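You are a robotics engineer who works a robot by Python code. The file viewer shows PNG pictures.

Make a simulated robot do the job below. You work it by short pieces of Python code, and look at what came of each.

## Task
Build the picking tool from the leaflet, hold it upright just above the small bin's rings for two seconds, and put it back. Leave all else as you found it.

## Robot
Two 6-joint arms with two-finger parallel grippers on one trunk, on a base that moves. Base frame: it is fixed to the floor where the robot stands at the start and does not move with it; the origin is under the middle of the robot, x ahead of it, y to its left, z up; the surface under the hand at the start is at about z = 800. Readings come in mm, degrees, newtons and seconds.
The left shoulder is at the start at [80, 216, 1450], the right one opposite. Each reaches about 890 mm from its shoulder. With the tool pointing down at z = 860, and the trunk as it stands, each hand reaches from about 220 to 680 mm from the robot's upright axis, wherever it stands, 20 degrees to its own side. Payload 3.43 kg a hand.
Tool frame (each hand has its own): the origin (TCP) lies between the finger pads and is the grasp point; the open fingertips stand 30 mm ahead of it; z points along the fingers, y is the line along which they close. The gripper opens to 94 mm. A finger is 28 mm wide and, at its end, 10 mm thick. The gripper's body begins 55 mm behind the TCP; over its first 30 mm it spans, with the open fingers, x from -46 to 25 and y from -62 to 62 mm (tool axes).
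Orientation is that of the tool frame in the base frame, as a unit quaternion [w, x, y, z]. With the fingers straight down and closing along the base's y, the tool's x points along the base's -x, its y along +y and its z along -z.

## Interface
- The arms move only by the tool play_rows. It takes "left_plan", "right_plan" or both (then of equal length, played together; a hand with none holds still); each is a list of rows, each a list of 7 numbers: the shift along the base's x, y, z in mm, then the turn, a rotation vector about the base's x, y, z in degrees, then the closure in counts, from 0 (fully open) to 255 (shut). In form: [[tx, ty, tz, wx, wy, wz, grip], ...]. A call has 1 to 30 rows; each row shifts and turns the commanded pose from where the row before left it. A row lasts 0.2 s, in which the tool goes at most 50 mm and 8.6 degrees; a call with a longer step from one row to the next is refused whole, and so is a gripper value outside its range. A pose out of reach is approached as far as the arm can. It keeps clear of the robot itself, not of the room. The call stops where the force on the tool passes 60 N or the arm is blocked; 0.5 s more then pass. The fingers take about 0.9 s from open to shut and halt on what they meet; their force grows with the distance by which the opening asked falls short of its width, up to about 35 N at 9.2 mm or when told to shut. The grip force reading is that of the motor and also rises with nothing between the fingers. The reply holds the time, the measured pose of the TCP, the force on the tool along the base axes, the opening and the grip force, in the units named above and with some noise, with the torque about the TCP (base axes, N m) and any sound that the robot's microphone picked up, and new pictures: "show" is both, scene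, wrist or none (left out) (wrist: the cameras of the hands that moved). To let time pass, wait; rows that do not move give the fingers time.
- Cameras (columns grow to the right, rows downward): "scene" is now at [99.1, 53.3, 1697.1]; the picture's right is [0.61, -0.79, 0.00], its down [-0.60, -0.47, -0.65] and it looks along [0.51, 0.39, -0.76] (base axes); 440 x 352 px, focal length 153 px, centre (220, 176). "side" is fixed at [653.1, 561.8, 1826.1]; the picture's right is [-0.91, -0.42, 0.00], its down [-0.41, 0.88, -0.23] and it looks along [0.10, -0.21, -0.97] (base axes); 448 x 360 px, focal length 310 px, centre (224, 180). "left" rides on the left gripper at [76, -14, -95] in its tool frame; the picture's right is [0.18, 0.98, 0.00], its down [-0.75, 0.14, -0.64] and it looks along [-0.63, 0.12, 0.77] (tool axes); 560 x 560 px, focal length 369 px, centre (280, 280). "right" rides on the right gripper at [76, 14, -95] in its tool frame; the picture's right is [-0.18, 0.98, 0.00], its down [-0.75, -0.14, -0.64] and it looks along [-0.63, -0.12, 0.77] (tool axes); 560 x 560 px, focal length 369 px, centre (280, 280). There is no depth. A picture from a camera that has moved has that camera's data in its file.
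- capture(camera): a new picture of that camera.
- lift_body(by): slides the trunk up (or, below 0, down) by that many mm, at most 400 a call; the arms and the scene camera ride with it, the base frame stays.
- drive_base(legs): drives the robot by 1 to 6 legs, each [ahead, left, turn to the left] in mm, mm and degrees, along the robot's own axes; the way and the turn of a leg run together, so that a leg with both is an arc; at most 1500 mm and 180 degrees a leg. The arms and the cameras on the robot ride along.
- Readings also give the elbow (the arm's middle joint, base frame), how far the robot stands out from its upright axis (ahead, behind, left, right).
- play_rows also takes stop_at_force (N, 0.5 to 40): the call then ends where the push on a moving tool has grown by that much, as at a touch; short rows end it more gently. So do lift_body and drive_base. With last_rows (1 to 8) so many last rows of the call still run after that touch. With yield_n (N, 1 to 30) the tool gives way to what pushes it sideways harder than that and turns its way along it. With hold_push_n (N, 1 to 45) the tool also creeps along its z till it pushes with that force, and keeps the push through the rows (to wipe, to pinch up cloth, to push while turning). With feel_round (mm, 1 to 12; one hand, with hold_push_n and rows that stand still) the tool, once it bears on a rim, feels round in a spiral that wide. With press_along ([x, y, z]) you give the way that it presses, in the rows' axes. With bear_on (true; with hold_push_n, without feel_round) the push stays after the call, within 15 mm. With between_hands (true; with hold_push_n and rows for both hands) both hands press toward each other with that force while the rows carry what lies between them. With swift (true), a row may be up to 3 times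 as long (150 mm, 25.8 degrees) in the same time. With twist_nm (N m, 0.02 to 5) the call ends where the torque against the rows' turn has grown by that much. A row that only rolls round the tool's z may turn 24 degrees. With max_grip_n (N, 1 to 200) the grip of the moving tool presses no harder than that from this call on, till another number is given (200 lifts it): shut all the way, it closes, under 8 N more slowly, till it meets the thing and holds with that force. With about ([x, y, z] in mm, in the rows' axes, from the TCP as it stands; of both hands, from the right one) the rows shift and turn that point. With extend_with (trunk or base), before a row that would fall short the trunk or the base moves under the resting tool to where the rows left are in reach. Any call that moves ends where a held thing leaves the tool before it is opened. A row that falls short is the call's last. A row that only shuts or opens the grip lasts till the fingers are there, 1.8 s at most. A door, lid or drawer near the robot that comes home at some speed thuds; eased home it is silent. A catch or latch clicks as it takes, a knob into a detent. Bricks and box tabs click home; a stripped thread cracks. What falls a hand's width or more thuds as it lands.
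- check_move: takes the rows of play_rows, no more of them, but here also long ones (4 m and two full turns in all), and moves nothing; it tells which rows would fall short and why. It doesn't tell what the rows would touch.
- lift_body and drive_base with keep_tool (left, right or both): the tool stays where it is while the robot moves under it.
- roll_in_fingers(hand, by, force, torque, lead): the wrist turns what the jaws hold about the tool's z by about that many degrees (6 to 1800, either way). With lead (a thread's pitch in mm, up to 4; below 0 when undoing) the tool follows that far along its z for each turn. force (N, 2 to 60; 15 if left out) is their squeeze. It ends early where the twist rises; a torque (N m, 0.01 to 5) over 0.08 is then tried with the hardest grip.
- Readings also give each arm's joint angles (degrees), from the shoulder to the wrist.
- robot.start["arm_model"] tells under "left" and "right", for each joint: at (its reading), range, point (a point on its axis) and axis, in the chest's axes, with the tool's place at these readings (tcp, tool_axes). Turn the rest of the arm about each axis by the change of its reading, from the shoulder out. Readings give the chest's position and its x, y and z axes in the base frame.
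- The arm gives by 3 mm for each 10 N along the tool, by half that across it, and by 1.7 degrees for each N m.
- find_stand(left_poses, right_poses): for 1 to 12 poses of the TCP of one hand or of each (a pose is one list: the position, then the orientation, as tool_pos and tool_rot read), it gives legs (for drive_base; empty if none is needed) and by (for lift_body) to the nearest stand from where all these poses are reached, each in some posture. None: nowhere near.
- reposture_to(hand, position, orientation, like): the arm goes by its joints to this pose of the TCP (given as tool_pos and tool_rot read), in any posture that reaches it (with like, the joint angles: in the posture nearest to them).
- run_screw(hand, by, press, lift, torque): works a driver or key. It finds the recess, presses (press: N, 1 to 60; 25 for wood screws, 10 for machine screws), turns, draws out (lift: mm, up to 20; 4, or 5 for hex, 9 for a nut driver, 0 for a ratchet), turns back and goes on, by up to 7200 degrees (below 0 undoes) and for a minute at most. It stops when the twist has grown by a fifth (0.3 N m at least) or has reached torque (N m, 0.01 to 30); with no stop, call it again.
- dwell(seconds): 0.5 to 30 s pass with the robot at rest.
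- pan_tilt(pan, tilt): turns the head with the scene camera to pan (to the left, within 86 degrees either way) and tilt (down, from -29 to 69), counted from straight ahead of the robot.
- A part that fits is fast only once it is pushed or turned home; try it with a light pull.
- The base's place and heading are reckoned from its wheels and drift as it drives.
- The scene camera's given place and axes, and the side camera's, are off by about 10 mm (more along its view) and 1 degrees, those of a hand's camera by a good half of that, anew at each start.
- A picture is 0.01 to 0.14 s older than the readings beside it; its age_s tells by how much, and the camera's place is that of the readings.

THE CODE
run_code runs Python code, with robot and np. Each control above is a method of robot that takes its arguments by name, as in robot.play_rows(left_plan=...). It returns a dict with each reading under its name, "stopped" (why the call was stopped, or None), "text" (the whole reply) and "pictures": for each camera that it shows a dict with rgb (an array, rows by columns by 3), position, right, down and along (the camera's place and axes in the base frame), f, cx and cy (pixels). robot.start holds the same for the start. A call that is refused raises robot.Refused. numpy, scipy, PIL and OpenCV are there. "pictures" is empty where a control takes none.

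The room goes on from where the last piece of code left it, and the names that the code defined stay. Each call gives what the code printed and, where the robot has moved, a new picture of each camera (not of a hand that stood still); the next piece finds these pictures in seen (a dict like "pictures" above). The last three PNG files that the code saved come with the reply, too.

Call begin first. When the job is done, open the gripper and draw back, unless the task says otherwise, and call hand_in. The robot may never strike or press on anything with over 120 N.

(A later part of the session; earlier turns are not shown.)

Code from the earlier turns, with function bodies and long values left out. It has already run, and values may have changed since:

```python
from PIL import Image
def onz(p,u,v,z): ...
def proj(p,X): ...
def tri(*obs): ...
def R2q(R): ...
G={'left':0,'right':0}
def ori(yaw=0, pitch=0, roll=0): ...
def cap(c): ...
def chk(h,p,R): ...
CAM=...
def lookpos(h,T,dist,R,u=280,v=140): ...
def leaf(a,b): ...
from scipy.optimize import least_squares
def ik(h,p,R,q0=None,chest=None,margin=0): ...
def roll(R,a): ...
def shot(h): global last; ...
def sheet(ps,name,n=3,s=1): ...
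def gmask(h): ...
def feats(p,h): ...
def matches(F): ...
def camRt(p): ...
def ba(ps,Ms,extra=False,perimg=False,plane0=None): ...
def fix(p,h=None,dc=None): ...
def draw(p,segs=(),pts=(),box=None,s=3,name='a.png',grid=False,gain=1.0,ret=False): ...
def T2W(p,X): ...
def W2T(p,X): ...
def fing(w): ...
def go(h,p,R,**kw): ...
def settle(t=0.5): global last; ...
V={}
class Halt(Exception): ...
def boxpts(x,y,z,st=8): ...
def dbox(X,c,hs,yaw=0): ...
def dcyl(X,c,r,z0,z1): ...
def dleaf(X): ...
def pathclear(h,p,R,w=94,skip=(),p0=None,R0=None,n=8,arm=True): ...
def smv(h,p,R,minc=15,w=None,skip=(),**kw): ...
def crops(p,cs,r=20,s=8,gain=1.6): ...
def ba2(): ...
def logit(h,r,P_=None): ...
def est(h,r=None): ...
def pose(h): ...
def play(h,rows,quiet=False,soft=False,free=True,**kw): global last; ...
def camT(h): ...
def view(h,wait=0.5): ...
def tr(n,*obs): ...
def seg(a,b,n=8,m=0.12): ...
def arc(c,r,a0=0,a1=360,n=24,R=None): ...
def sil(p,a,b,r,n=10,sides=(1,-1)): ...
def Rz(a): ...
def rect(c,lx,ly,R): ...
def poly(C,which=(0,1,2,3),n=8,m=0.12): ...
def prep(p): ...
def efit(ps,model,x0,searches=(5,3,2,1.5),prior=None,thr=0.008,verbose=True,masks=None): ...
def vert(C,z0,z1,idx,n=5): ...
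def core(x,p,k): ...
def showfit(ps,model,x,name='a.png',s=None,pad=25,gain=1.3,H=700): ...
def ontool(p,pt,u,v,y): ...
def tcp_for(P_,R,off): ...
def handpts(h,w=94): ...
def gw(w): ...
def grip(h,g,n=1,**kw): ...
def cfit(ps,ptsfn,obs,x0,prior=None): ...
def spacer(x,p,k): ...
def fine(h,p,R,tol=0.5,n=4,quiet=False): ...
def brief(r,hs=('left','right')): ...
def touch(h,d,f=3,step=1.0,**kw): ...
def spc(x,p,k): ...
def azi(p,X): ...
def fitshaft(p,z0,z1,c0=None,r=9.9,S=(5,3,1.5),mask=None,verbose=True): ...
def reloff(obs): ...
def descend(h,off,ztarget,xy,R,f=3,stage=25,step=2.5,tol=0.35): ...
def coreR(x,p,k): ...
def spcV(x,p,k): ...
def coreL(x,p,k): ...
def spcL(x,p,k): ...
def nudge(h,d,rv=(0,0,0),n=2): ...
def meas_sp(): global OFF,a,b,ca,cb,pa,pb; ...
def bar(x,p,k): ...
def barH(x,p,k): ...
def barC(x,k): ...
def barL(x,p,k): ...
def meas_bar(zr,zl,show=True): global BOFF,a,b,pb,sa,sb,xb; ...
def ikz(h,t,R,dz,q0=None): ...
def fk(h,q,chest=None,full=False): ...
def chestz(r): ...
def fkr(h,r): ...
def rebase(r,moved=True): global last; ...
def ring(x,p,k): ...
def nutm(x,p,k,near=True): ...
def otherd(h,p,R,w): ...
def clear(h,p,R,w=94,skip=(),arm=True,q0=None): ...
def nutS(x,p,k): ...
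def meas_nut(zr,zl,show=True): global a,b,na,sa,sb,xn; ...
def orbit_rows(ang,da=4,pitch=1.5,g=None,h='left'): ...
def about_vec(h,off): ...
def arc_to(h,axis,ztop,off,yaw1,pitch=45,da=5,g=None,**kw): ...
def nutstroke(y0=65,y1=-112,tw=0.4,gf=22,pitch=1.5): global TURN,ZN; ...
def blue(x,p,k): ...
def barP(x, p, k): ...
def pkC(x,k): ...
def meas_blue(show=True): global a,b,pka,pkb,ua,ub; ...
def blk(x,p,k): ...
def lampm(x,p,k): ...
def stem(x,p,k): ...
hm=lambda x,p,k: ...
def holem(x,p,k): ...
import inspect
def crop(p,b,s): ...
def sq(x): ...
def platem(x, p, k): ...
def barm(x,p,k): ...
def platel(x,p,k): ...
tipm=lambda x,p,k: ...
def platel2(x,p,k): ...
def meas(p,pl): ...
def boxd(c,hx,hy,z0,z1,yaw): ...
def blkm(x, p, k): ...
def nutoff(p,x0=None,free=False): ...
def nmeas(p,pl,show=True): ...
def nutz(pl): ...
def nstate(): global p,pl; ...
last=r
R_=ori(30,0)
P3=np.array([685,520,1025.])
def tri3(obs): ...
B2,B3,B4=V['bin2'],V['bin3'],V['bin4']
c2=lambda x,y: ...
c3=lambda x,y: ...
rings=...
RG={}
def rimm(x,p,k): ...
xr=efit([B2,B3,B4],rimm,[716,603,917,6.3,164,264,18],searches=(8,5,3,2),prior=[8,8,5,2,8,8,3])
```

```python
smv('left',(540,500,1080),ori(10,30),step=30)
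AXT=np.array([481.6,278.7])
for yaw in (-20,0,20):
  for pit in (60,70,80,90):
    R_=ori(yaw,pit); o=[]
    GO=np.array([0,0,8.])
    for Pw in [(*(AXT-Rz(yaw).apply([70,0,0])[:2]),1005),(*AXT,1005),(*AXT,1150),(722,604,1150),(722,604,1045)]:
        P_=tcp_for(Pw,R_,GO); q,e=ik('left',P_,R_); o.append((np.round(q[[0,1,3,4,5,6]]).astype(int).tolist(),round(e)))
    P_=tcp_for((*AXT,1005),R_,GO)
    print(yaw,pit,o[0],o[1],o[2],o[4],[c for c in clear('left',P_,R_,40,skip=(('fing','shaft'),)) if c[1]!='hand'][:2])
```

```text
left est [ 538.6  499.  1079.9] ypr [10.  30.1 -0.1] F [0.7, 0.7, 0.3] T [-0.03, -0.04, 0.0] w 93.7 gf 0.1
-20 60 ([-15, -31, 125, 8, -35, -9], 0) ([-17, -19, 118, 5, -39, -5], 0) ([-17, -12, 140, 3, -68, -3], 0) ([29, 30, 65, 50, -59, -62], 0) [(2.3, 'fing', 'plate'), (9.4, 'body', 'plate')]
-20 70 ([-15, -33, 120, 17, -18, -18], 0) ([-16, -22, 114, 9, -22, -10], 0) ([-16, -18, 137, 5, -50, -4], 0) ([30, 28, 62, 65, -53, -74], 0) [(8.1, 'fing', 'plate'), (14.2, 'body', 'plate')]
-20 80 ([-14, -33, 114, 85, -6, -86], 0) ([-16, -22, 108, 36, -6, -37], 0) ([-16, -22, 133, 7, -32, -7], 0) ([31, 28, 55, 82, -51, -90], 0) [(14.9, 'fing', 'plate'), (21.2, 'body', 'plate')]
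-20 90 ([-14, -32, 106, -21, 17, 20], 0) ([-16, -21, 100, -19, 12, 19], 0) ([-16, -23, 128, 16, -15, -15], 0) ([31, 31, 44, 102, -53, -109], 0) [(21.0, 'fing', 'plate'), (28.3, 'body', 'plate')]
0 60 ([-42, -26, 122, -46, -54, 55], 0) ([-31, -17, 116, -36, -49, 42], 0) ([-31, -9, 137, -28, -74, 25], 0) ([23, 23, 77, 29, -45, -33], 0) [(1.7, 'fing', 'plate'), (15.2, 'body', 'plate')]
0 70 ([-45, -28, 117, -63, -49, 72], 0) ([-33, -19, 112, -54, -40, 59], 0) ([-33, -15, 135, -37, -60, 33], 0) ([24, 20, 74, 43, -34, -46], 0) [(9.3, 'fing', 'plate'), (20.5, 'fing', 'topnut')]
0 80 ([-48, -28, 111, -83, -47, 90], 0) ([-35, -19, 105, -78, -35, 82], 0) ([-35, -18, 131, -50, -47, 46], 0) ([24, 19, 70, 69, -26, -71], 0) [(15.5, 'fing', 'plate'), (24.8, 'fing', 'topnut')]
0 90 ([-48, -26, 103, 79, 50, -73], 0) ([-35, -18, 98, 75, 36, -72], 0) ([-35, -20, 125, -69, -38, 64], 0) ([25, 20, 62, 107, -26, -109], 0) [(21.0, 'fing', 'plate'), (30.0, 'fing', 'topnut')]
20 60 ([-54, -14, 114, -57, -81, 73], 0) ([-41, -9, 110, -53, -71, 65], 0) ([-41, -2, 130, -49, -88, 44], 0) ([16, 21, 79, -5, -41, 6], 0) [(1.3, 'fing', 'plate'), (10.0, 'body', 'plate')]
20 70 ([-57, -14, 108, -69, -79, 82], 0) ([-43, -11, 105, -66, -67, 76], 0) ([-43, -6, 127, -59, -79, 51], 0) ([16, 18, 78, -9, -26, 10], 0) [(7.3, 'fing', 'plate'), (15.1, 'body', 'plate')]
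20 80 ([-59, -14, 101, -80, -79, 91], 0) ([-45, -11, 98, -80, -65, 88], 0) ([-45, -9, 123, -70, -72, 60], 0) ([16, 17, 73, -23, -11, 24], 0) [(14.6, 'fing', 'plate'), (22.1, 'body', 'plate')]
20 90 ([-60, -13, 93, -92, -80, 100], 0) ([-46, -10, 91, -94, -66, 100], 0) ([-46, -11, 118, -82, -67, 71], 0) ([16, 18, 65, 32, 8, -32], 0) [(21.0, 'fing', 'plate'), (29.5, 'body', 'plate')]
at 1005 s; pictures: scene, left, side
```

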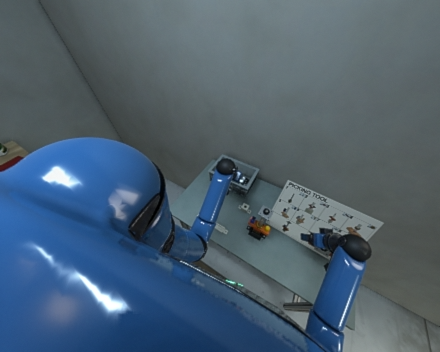

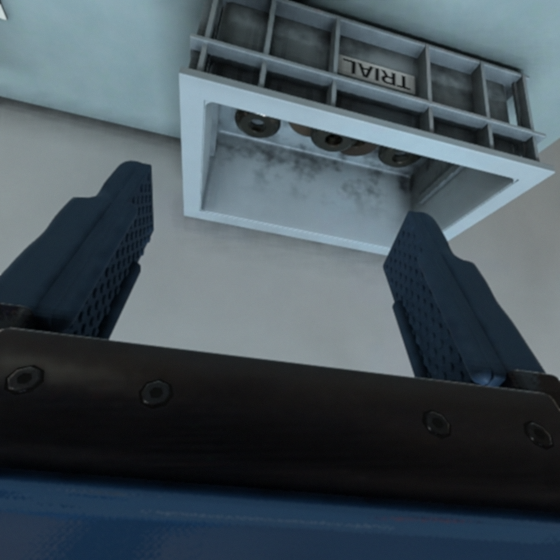

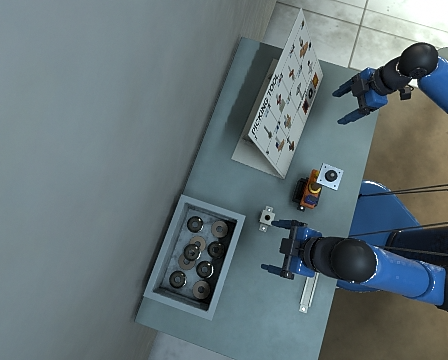

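```python
def chk(h,poses):
    p0,R0=pose(h);rows=[]
    for P_,R_ in poses:
        rows.append([*map(float,np.array(P_)-p0),*map(float,(R_*R0.inv()).as_rotvec(degrees=True)),G[h]]);p0,R0=np.array(P_,float),R_
    return robot.check_move(**{h+'_plan':rows})['text']
GO=np.array([0,0,6.]); ZG=998
for yaw in (-20,-10,0):
    R_=ori(yaw,70); back=Rz(yaw).apply([-62,0,0]); A=np.r_[AXT,ZG]
    ps=[((440,420,1060),ori(yaw,60)),(tcp_for(A+back+[0,70,0],R_,GO),R_),(tcp_for(A+back,R_,GO),R_),(tcp_for(A,R_,GO),R_),(tcp_for(A+[0,0,145],R_,GO),R_),(tcp_for((722,604,ZG+145),Rz(6-1.9)*R_,GO),Rz(4)*R_),(tcp_for((722,604,ZG+40),Rz(4)*R_,GO),Rz(4)*R_)]
    print(yaw,chk('left',ps)[:400])
    for P_,R2 in ps[1:4]+ps[-1:]: print('   ',[c for c in clear('left',P_,R2,50) if c[1]!='hand'][:3])
```

```text
-20 every row is in reach
    [(46.6, 'fing', 'plate'), (51.7, 'fing', 'topnut'), (55.5, 'fing', 'shaft')]
    [(32.0, 'fing', 'shaft'), (35.8, 'fing', 'plate'), (41.6, 'fing', 'topnut')]
    [(10.8, 'body', 'plate'), (14.7, 'fing', 'shaft'), (16.2, 'fing', 'plate')]
    [(59.5, 'cam', 'bin'), (98.6, 'fing', 'bin'), (109.1, 'fing', 'wall')]
-10 every row is in reach
    [(42.2, 'fing', 'plate'), (46.4, 'fing', 'topnut'), (47.1, 'fing', 'shaft')]
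    [(32.0, 'fing', 'shaft'), (36.3, 'fing', 'plate'), (41.6, 'fing', 'topnut')]
    [(14.0, 'body', 'plate'), (14.5, 'fing', 'plate'), (14.6, 'fing', 'shaft')]
    [(61.8, 'cam', 'bin'), (98.6, 'fing', 'bin'), (113.5, 'fing', 'wall')]
0 every row is in reach
    [(38.5, 'fing', 'plate'), (38.5, 'fing', 'shaft'), (43.2, 'fing', 'topnut')]
    [(32.0, 'fing', 'shaft'), (37.6, 'fing', 'plate'), (41.6, 'fing', 'topnut')]
    [(14.5, 'fing', 'shaft'), (15.4, 'fing', 'plate'), (17.9, 'body', 'plate')]
    [(62.7, 'cam', 'bin'), (98.6, 'fing', 'bin'), (117.4, 'body', 'bin')]
at 1005 s; pictures: scene, side
```

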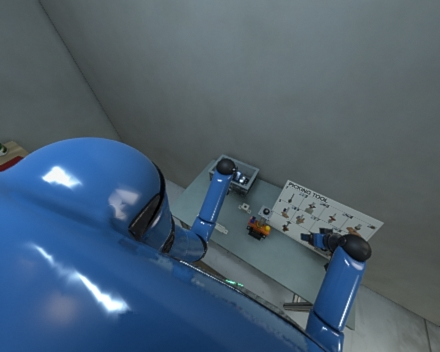

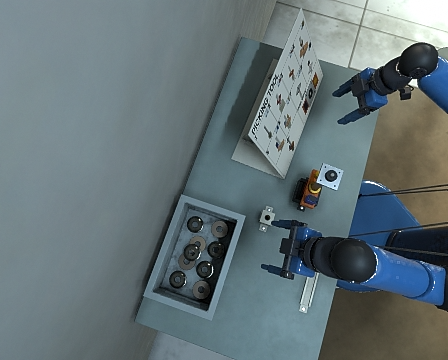

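```python
R_=ori(70,52); P2=lookpos('right',(481.6,278.7,880),290,R_,275,150); print(P2,P2+R_.apply(CAM['right']['pos']),clear('right',P2,R_)[:3])
smv('right',P2,R_,step=25); POBSR=(P2,R_)
grip('left',gw(50),2)
RG_=ori(0,70); A=np.r_[AXT,ZG]; back=np.array([-62,0,0.])
smv('left',(440,420,1060),ori(0,60),step=25)
smv('left',tcp_for(A+back+[0,70,0],RG_,GO),RG_,step=25)
smv('left',tcp_for(A+back,RG_,GO),RG_,step=20); fine('left',tcp_for(A+back,RG_,GO),RG_)
pl=view('left'); p=view('right',0); V['pre_lift']=p
xs,ms=fitshaft(pl,1000,1030,c0=AXT,r=9.7)
xr_,mr=fitshaft(p,935,985,c0=AXT,r=9.7)
draw(pl,[arc((*AXT,1041),9.75)[:,:3],arc((*AXT,1000),9.75)[:,:3]],s=1.5,name='a.png',gain=1.3)
draw(p,[arc((*AXT,950),9.75)[:,:3]],box=(130,0,430,320),s=3,name='b.png',gain=1.6,grid=20)
```

```text
[420.78 137.62 970.49] [366.01  28.09 969.09] [(74.7, 'fing', 'lamphead'), (92.3, 'fing', 'bar'), (112.5, 'fing', 'topnut')]
right est [421.3 137.9 969.5] ypr [69.9 52.2  0.2] F [0.0, 0.0, 0.3] T [0.0, -0.03, -0.02] w 74.4 gf 0.1
left est [ 539.4  499.  1079.4] ypr [10.1 30.  -0.1] F [0.08, -0.02, 0.03] T [-0.01, 0.0, -0.01] w 50.0 gf 0.1
left est [ 438.3  420.7 1060.4] ypr [-0.7 60.   0.5] F [0.0, -1.1, 0.5] T [-0.04, -0.04, -0.03] w 50.0 gf 0.1
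left est [ 413.   349.8 1000.6] ypr [-0.3 70.2  0.2] F [0.1, 0.1, -0.1] T [0.0, 0.03, 0.02] w 50.0 gf 0.0
left est [ 413.7  278.9 1000.8] ypr [-0.5 70.2  0.5] F [-0.4, 0.1, -0.1] T [-0.02, -0.04, 0.01] w 50.0 gf 0.2
left est [414.1 280.3 999.7] ypr [-0.5 70.   0.5] F [0.0, -0.3, -0.1] T [0.0, -0.02, -0.01] w 50.0 gf 0.1
fit [481.59 279.13   9.66] med 0.06 n 31
fit [481.26 278.92   9.48] med 0.14 n 31
at 1015 s; pictures: scene, right, left, side, a.png, b.png
```

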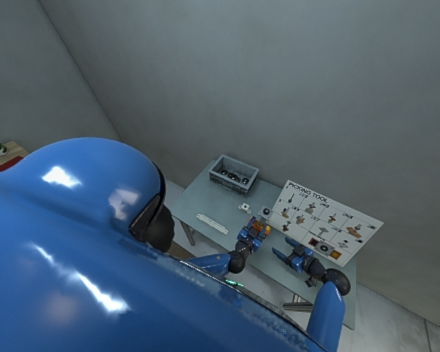

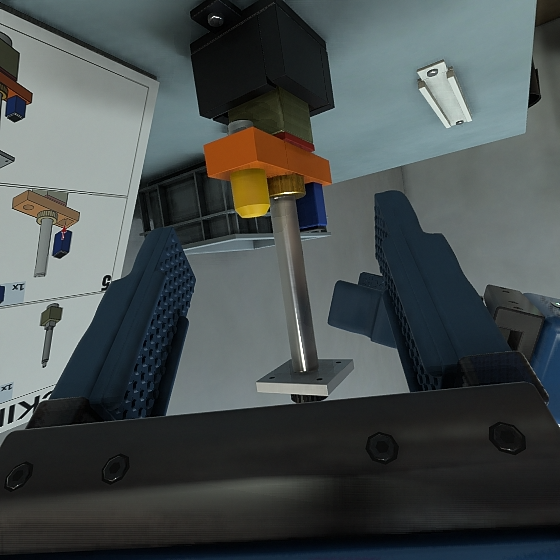

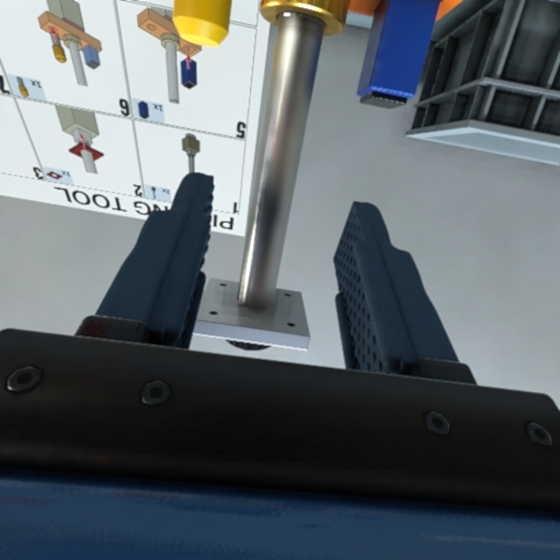

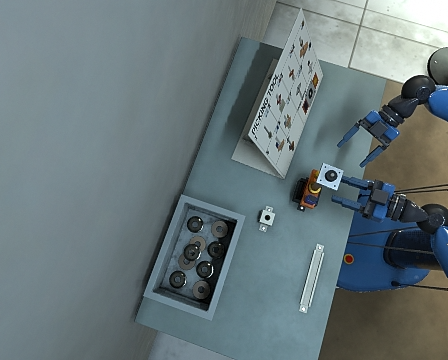

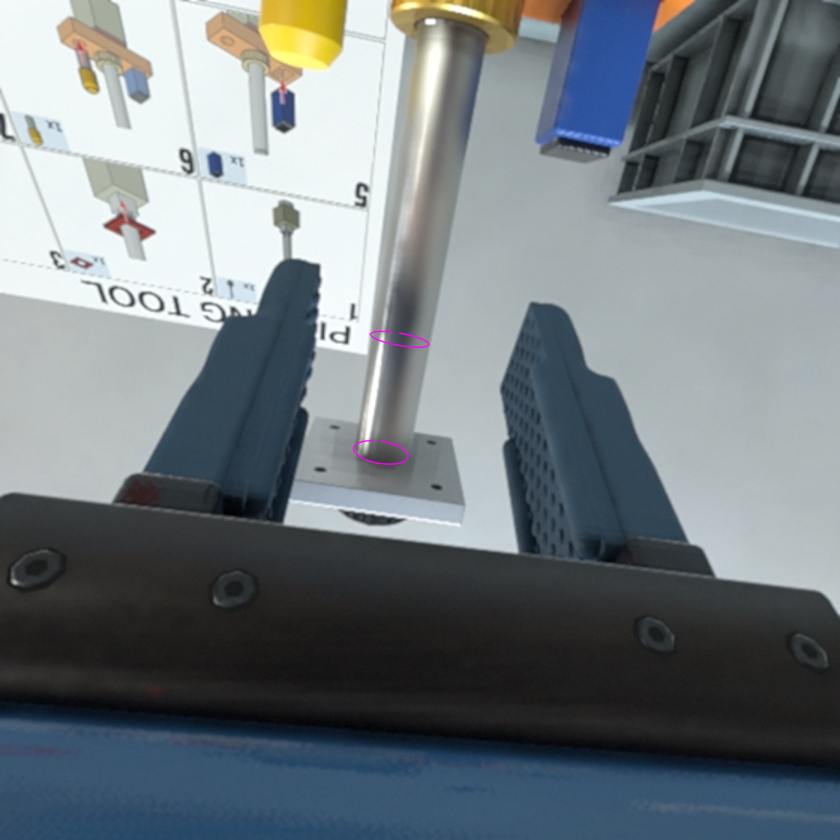

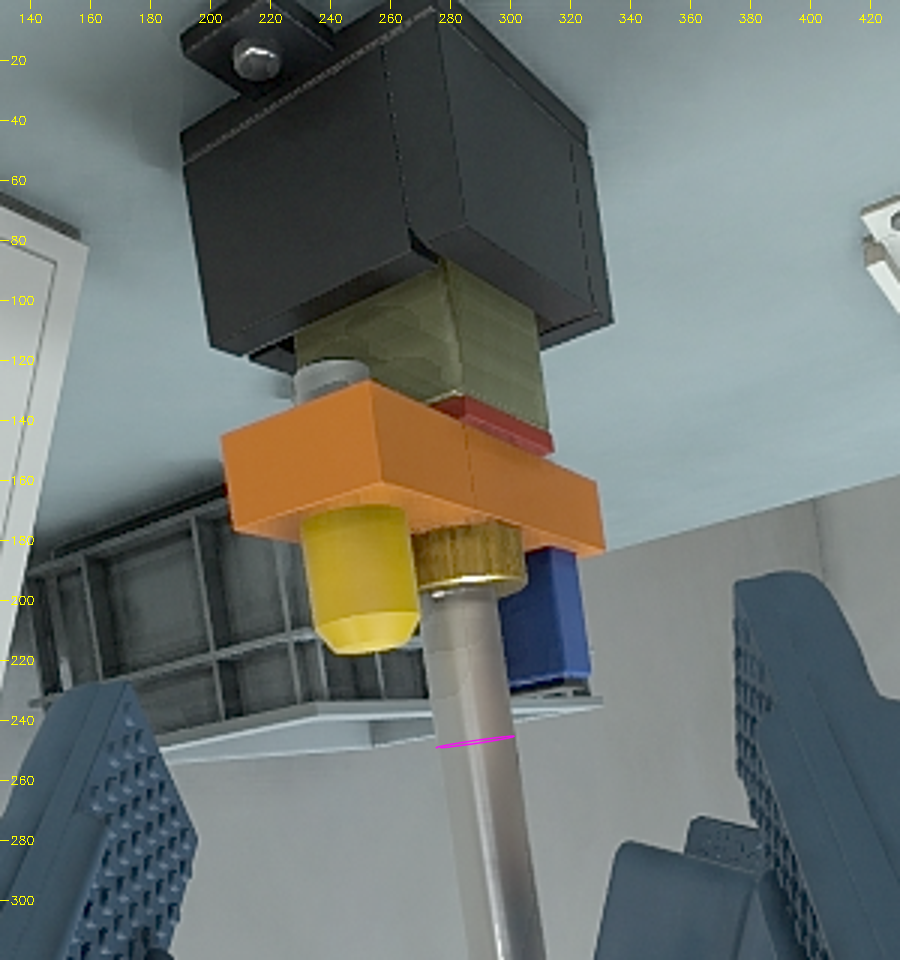

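```python
AXT=np.array([481.4,279.1]); A=np.r_[AXT,ZG]
PG=tcp_for(A,RG_,GO)
d=PG-est('left')[0]
touch('left',d,f=3,step=4)
if not last['stopped']: fine('left',PG,RG_,tol=0.4,n=5)
pl=view('left'); p=view('right',0)
xs,ms=fitshaft(pl,960,985,c0=AXT,r=9.7); print(W2T(pl,np.r_[xs[:2],ZG])); brief(last,('left',))
draw(p,box=(200,200,480,420),s=4,name='b.png',gain=1.6,grid=20)
```

```text
left est [475.  277.5 998.3] ypr [-0.5 70.   0.5] F [-0.4, -0.7, 0.1] T [0.0, 0.03, 0.0] w 50.0 gf 0.1
left est [ 476.6  279.1 1001. ] ypr [ 0.4 69.7 -0.1] F [0.0, 0.6, 0.0] T [0.01, 0.01, 0.0] w 50.0 gf 0.1
fit [481.61 278.51   9.43] med 0.07 n 31
[ 1.02 -0.52  5.85]
left est [ 476.5  279.  1001. ] ypr [ 0.4 69.7 -0.1] F [-0.28, -0.12, 0.12] T [-0.03, -0.01, 0.0] w 50.0 gf 0.1
at 1023 s; pictures: scene, left, side, b.png
```

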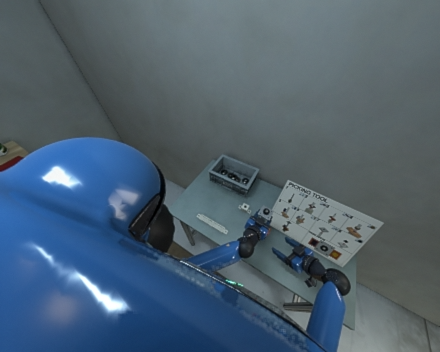

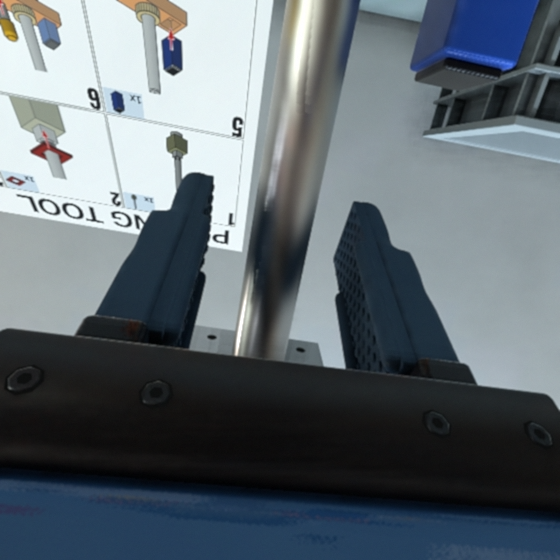

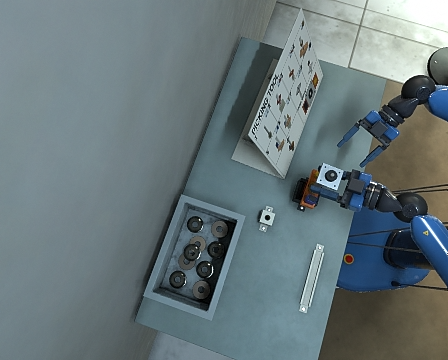

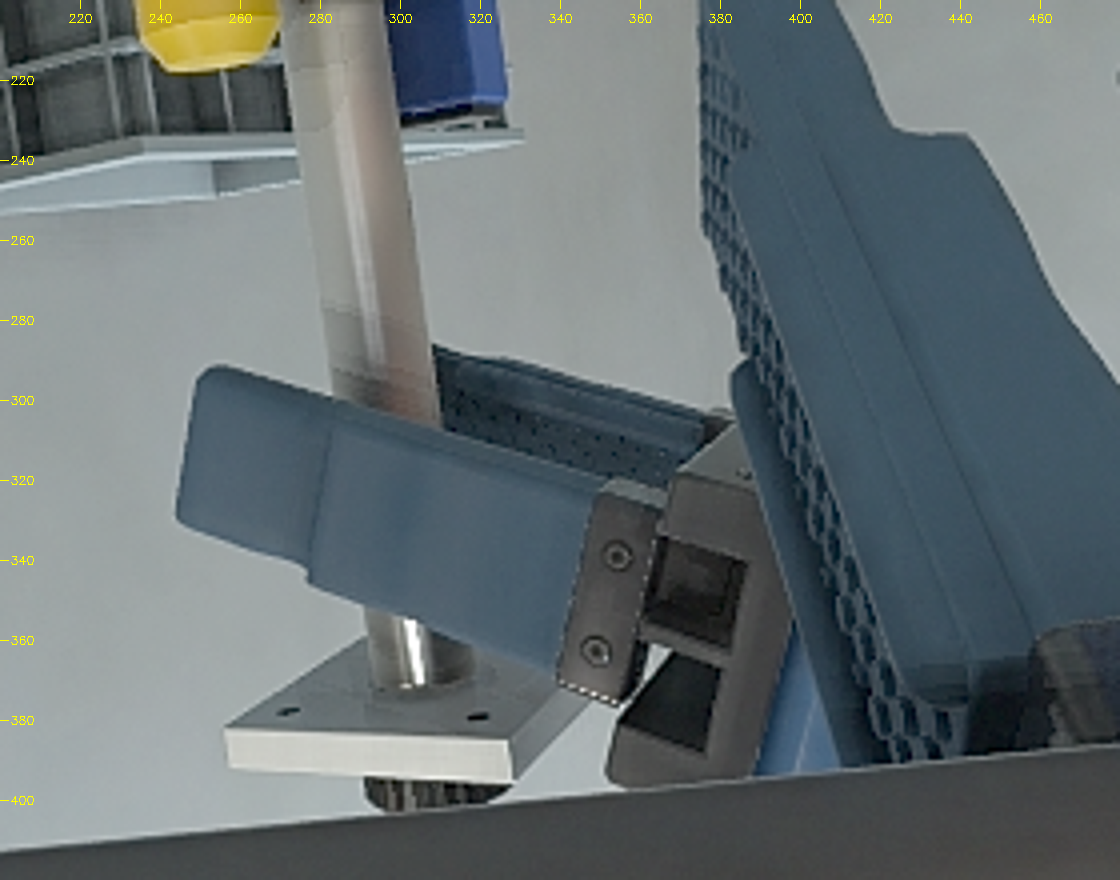

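```python
nudge('left',[0,-0.4,0])
grip('left',gw(24),2,max_grip_n=12); grip('left',255,2,max_grip_n=12); settle(); brief(last,('left',))
grip('left',255,2,max_grip_n=200); settle(); brief(last,('left',))
PG0,RG0=est('left'); print(PG0)
pl=view('left',0); V['grip_pl']=pl; p0_=view('right',0); V['grip_p']=p0_
touch('left',[0,0,10],f=25,step=1.5)
p=view('right'); brief(last,('left',))
Image.fromarray(np.hstack([draw(q,box=(170,0,400,420),s=2.4,gain=1.6,grid=20,ret=True) for q in (p0_,p)])).save('b.png')
```

```text
left est [ 477.   279.  1000.4] ypr [ 0.6 69.6 -0.3] F [0.15, 0.01, 0.1] T [0.02, 0.0, -0.01] w 29.3 gf 0.0
left est [ 476.6  279.1 1000.9] ypr [ 0.8 69.6 -0.6] F [0.57, -0.56, 0.48] T [-0.05, -0.05, -0.03] w 24.0 gf 10.0
left est [ 476.6  279.1 1000.9] ypr [ 0.8 69.8 -0.6] F [0.83, -0.47, 1.01] T [-0.04, -0.01, 0.02] w 24.0 gf 10.2
left est [ 477.2  278.9 1001.4] ypr [ 0.8 69.6 -0.6] F [0.71, -0.81, 1.89] T [0.03, 0.0, 0.0] w 23.3 gf 33.8
left est [ 477.1  278.8 1001.2] ypr [ 0.8 69.6 -0.6] F [0.5, -0.75, 1.15] T [0.05, 0.02, 0.02] w 23.3 gf 33.4
[ 477.14  278.79 1001.17]
left est [ 476.3  278.7 1009.4] ypr [ 0.7 69.5 -0.6] F [-0.6, -0.4, -8.7] T [0.01, 0.0, 0.01] w 23.3 gf 33.8
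left est [ 476.3  278.4 1009.6] ypr [ 0.9 69.5 -0.5] F [-0.09, 0.25, -9.43] T [0.02, 0.01, 0.01] w 23.3 gf 33.2
at 1031 s; pictures: scene, left, side, b.png
```

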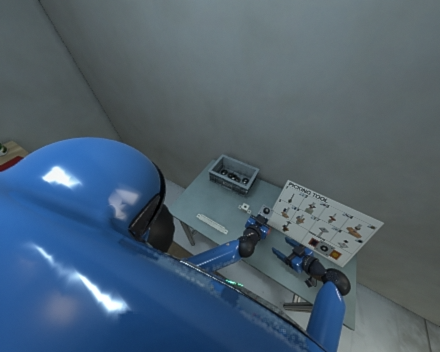

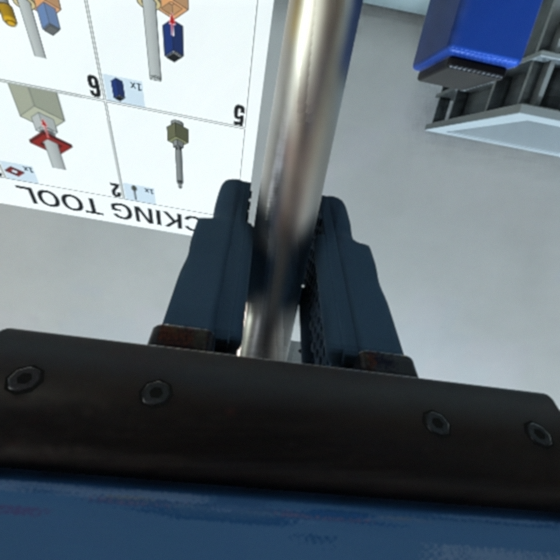

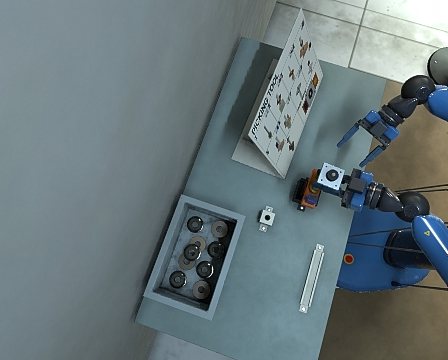

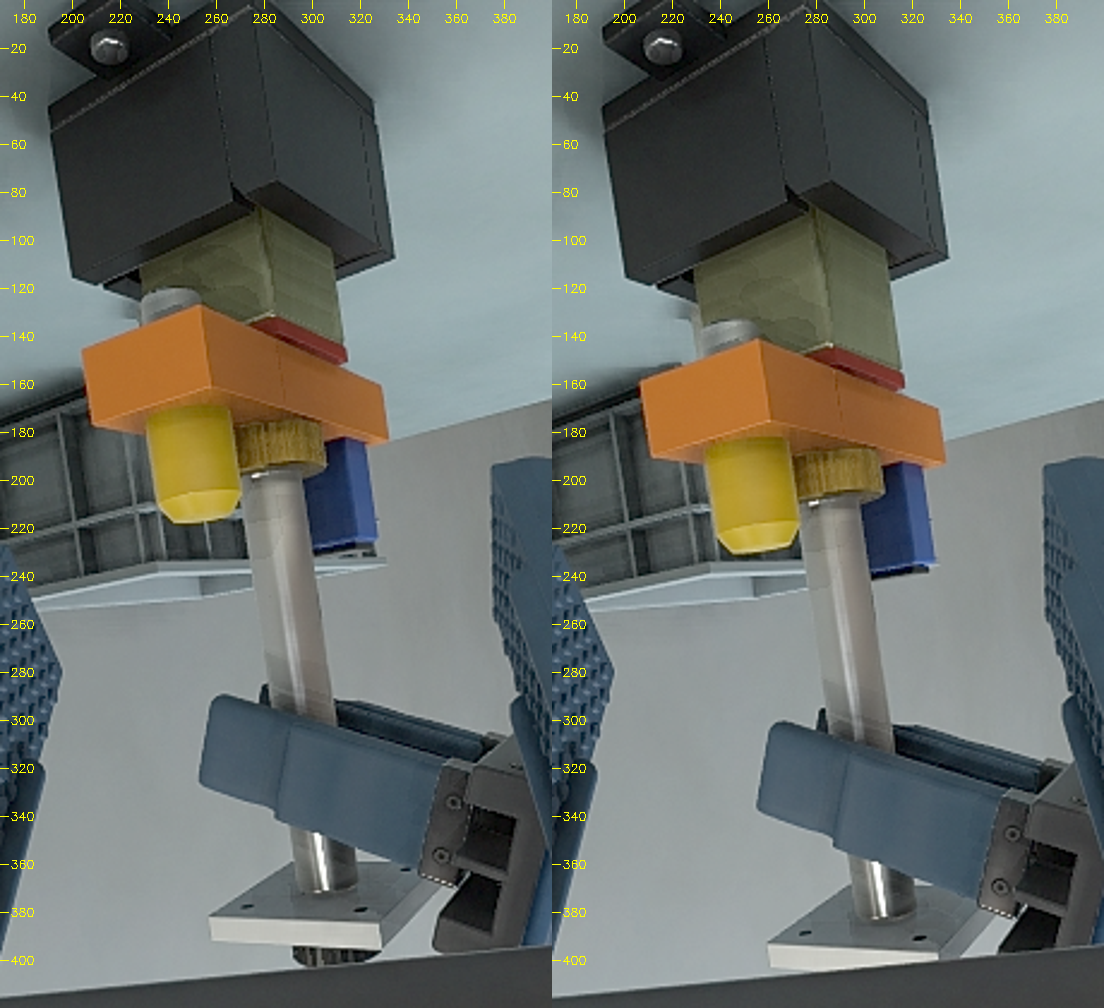

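```python
touch('left',[0,0,-12],f=8,step=0.8); settle(); brief(last,('left',))
for i in range(4):
    fz=last['left_mean force'][2]
    if fz>-1.5: break
    nudge('left',[0,0,max(-2,0.25*fz)]); settle(); brief(last,('left',))
grip('left',gw(36),3); settle(); brief(last,('left',))
GO=np.array([0,0,18.]); ZG=1000; AXT=np.array([481.5,278.7]); A=np.r_[AXT,ZG]
PG=tcp_for(A,RG_,GO); print(PG,[c for c in clear('left',PG,RG_,20,skip=(('fing','shaft'),)) if c[1]!='hand'][:3])
touch('left',PG-est('left')[0],f=3,step=3)
fine('left',PG,RG_,tol=0.4,n=5)
pl=view('left'); p=view('right',0)
xs,ms=fitshaft(pl,960,985,c0=AXT,r=9.7); print(W2T(pl,np.r_[xs[:2],ZG])); brief(last,('left',))
draw(p,box=(200,200,480,420),s=4,name='b.png',gain=1.6,grid=20)
draw(pl,pts=[T2W(pl,[14,s*18,z]) for s in (1,-1) for z in (30,20,10,0)],box=(160,130,420,380),s=4,name='a.png',gain=1.8,grid=20)
```

```text
left est [ 477.1  277.9 1001.7] ypr [ 0.4 69.6 -0.1] F [0.7, -0.1, -5.8] T [-0.01, 0.09, 0.01] w 23.3 gf 33.0
STOPPED stopped in row 15 (left hand): the force on the tool changed by as much as was asked; the commanded pose now lies on the row's line, as far along as the tool got
  >> stopped in row 15 (left hand): the force on the tool changed by as much as was asked; the commanded pose now lies on the row's line, as far along as the tool got
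left est [ 476.9  278.4 1002.6] ypr [ 0.8 69.8 -0.6] F [0.37, -0.19, -6.71] T [-0.06, -0.01, 0.03] w 23.3 gf 32.9
left est [ 476.1  278.2 1001.7] ypr [ 0.7 70.  -0.2] F [0.64, -0.24, -3.6] T [-0.03, -0.04, 0.0] w 23.3 gf 33.1
left est [ 476.4  279.1 1001.1] ypr [ 0.6 70.  -0.3] F [0.72, -0.65, 0.67] T [-0.07, -0.01, 0.02] w 23.3 gf 32.5
left est [ 475.9  279.2 1002.1] ypr [ 1.  70.  -0.9] F [0.15, -0.26, -1.52] T [0.0, 0.02, -0.01] w 36.4 gf 0.0
left est [ 475.9  279.2 1002.1] ypr [ 1.  70.  -0.9] F [-0.6, -0.28, 0.27] T [0.01, -0.02, 0.01] w 36.4 gf 0.0
[ 464.59  278.7  1006.16] [(13.6, 'fing', 'plate'), (22.1, 'fing', 'topnut'), (30.6, 'body', 'plate')]
left est [ 465.1  279.1 1002.4] ypr [ 1.  70.  -0.9] F [0.4, -0.6, 0.3] T [0.02, -0.05, 0.0] w 36.4 gf 0.0
left est [ 465.3  278.5 1006.6] ypr [ 0.6 70.  -0.3] F [0.1, 0.5, 0.1] T [-0.01, 0.02, 0.04] w 36.4 gf 0.0
fit [481.64 278.88   9.35] med 0.07 n 31
[-0.34  0.29 17.43]
left est [ 465.1  278.5 1005.7] ypr [ 0.8 70.  -0.6] F [-0.21, -0.27, 0.08] T [-0.02, 0.03, 0.01] w 36.4 gf 0.0
at 1045 s; pictures: scene, left, side, b.png, a.png
```

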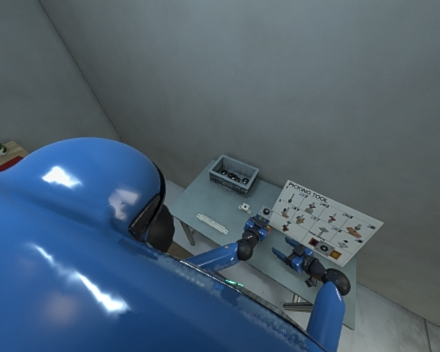

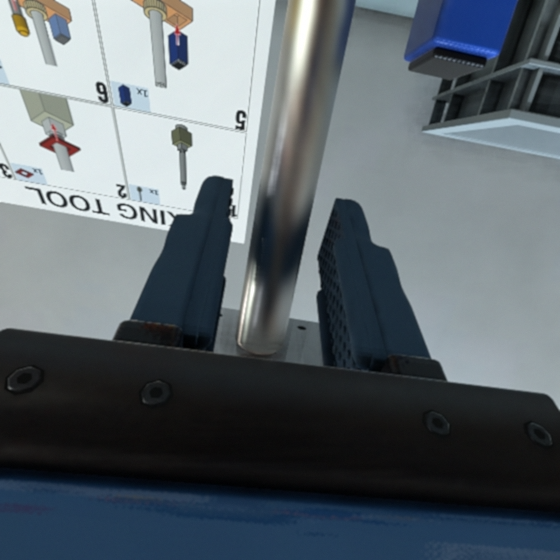

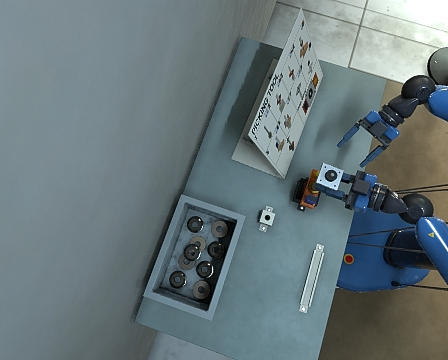

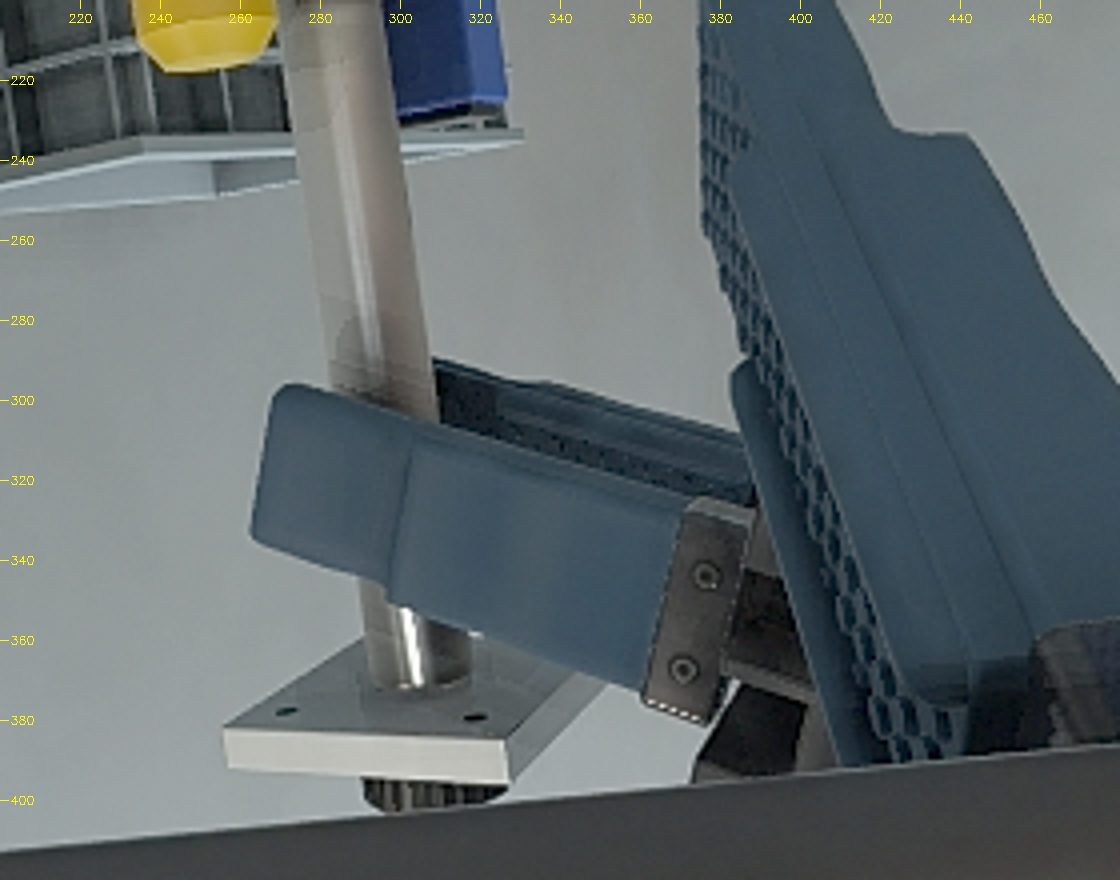

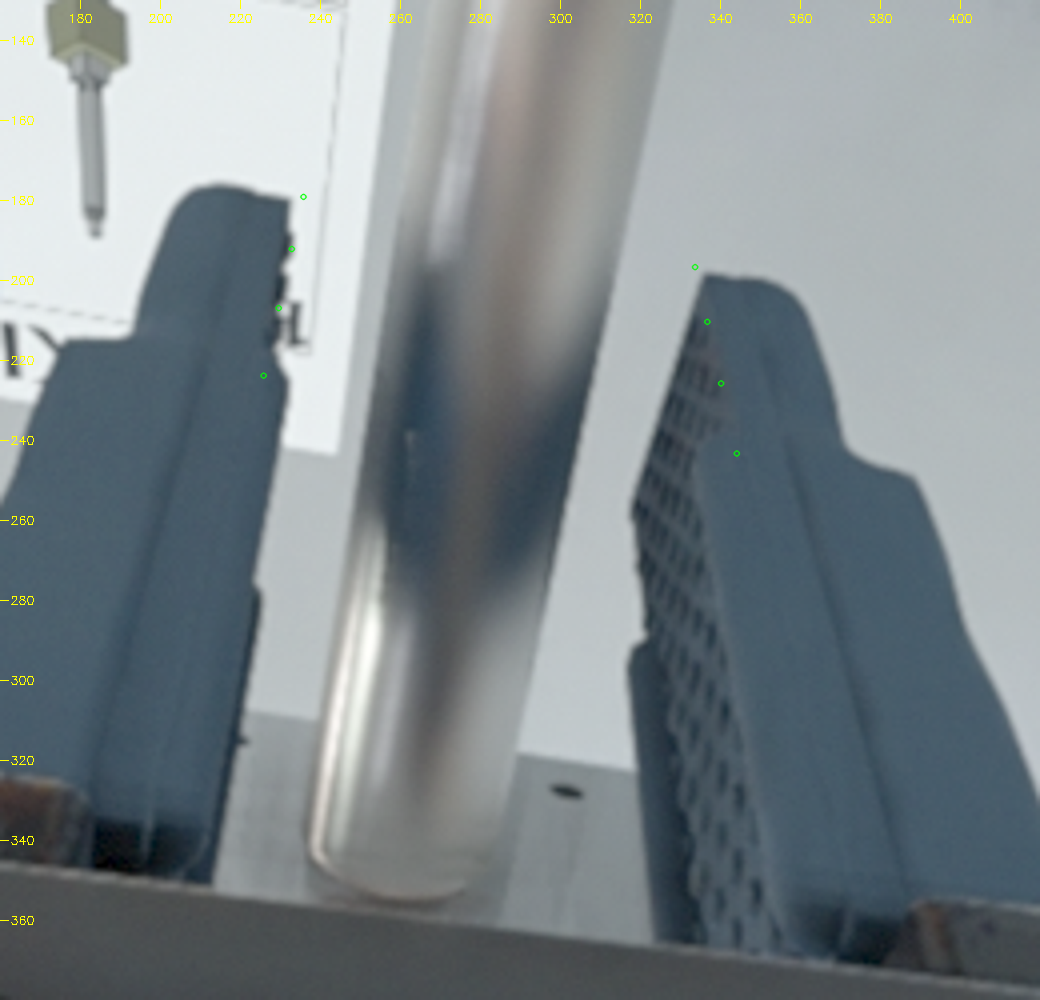

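```python
grip('left',255,2,max_grip_n=12); settle(); brief(last,('left',))
grip('left',255,2,max_grip_n=200); settle(); brief(last,('left',))
PG0,RG0=est('left'); print(PG0)
pl=view('left',0); V['grip_pl']=pl; p0_=view('right',0); V['grip_p']=p0_
touch('left',[0,0,13],f=25,step=1.5)
settle(1.5); p=view('right'); brief(last,('left',))
Image.fromarray(np.hstack([draw(q,box=(170,0,400,420),s=2.4,gain=1.6,grid=20,ret=True) for q in (p0_,p)])).save('b.png')
```

```text
left est [ 464.9  278.3 1005.7] ypr [ 0.4 70.  -0. ] F [0.05, 0.01, 0.14] T [0.02, 0.01, 0.02] w 19.6 gf 10.1
left est [ 465.   278.4 1005.9] ypr [ 0.4 70.  -0. ] F [-0.06, 0.18, 1.24] T [0.05, 0.01, 0.0] w 19.6 gf 10.5
left est [ 465.   278.  1006.3] ypr [ 0.4 70.  -0. ] F [0.08, -0.03, 0.06] T [-0.02, 0.05, 0.01] w 18.7 gf 35.0
left est [ 464.8  278.2 1006. ] ypr [ 0.4 69.8 -0.1] F [-0.26, -0.02, -0.14] T [0.0, 0.03, -0.03] w 18.7 gf 35.0
[ 464.83  278.22 1005.98]
left est [ 465.5  279.6 1018.7] ypr [ 0.4 69.4 -0.1] F [-0.2, -0.2, -9.3] T [-0.01, 0.15, 0.03] w 18.7 gf 35.1
left est [ 465.3  278.9 1018.3] ypr [ 0.4 69.5 -0.1] F [-0.05, 0.46, -8.92] T [-0.01, 0.14, -0.02] w 18.7 gf 34.5
at 1053 s; pictures: scene, left, side, b.png
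```

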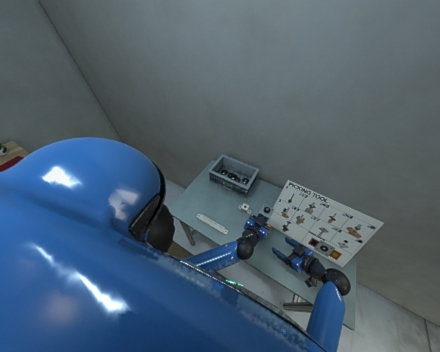

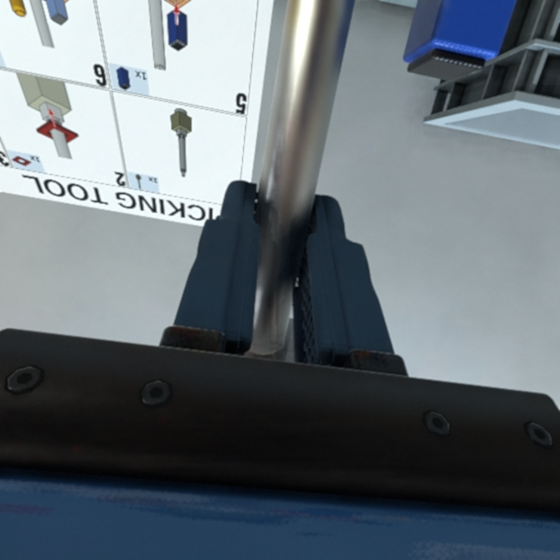

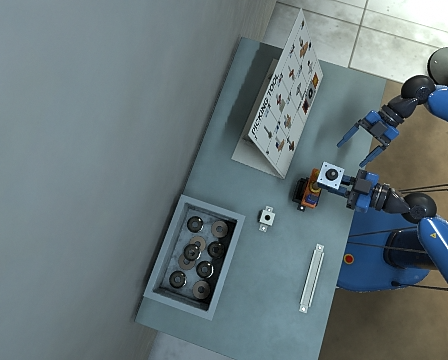

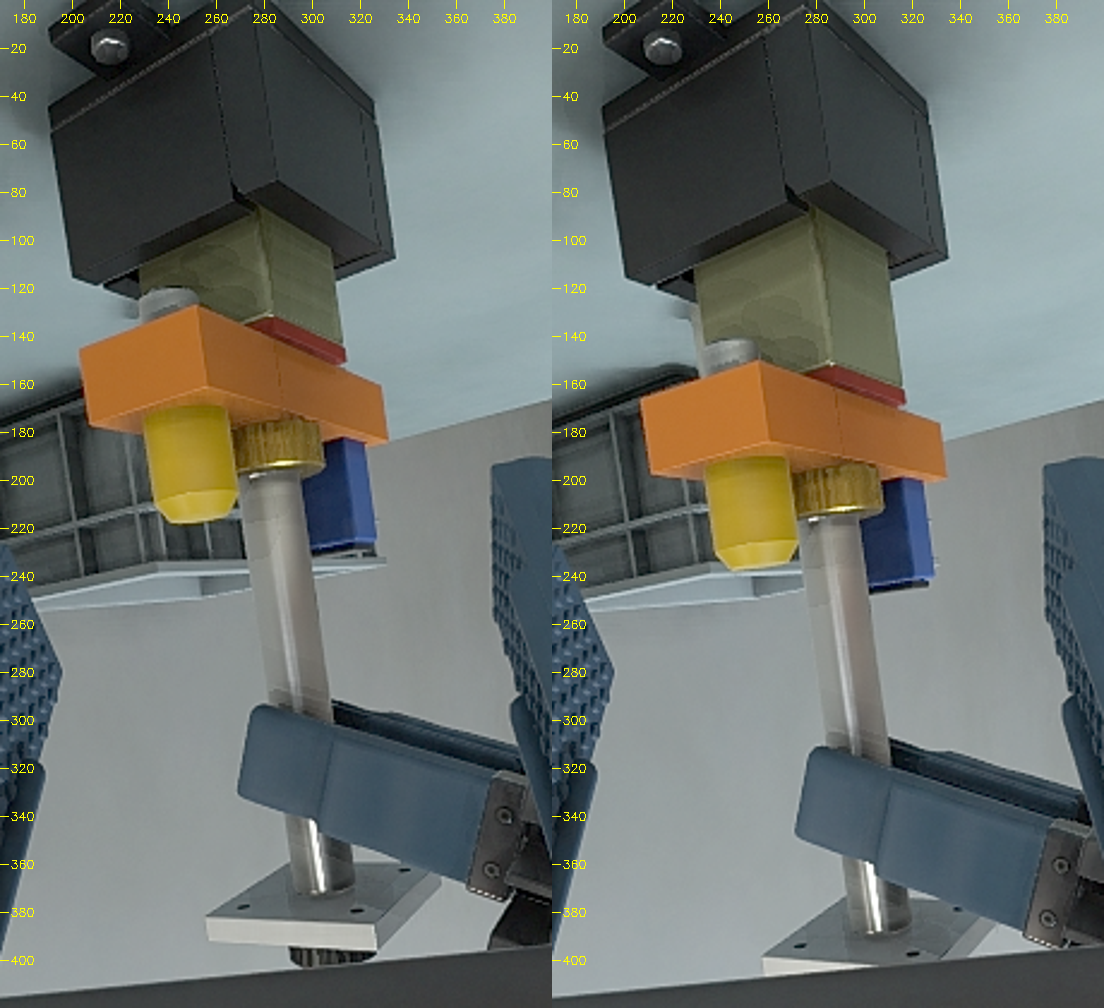

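```python
TG=RG0.inv().apply(np.r_[AXT,1000]-PG0)   # shaft point at z=1000, in tool frame
UP=RG0.inv().apply([0,0,1.]); print(TG,UP)
def toolpt(z,h='left'):
    pe,Re=est(h); return pe+Re.apply(TG+UP*(z-1000))
RC=Rz(4)*RG0
pe,Re=est('left'); c_=toolpt(1000)
Pn=tcp_for(np.r_[AXT,c_[2]+3],RC,TG); rv=(RC*Re.inv()).as_rotvec(degrees=True)
play('left',[[*((Pn-pe)/5),*(rv/5),255]]*5,stop_at_force=4)
touch('left',[0,0,35],f=5,step=3.5); print(toolpt(1000),toolpt(805))
if not last['stopped']: touch('left',[0,0,30],f=5,step=4)
p=view('right'); brief(last,('left',)); print(toolpt(1000),toolpt(805)); V['lift1']=p
dz=toolpt(1000)[2]-1000
draw(p,[arc(toolpt(805),15)[:,:3]],box=(170,0,400,300),s=3.5,gain=1.6,grid=20,name='b.png')
```

```text
[-0.15  0.41 17.71] [-0.94 -0.   -0.35]
left est [ 463.6  276.9 1020.7] ypr [ 3.6 70.2  0.3] F [0.3, 1.0, -9.5] T [0.02, 0.16, 0.0] w 19.0 gf 34.8
STOPPED stopped in row 5 (left hand): the force on the tool changed by as much as was asked; the commanded pose now lies on the row's line, as far along as the tool got
  >> stopped in row 5 (left hand): the force on the tool changed by as much as was asked; the commanded pose now lies on the row's line, as far along as the tool got
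left est [ 464.6  277.3 1057.4] ypr [ 4.2 70.1 -0.5] F [-0.2, -1.0, -9.8] T [-0.02, 0.13, 0.02] w 19.0 gf 35.1
[ 481.19  278.76 1051.53] [482.29 278.34 856.53]
left est [ 463.5  277.7 1086.7] ypr [ 4.2 70.1 -0.5] F [-0.1, 0.4, -8.6] T [-0.02, 0.19, -0.01] w 19.0 gf 35.3
left est [ 463.6  277.5 1086.9] ypr [ 4.2 70.1 -0.5] F [-0.08, -0.08, -9.35] T [-0.01, 0.15, -0.01] w 19.0 gf 35.2
[ 480.24  278.91 1080.97] [481.33 278.48 885.97]
at 1060 s; pictures: scene, left, side, b.png
```

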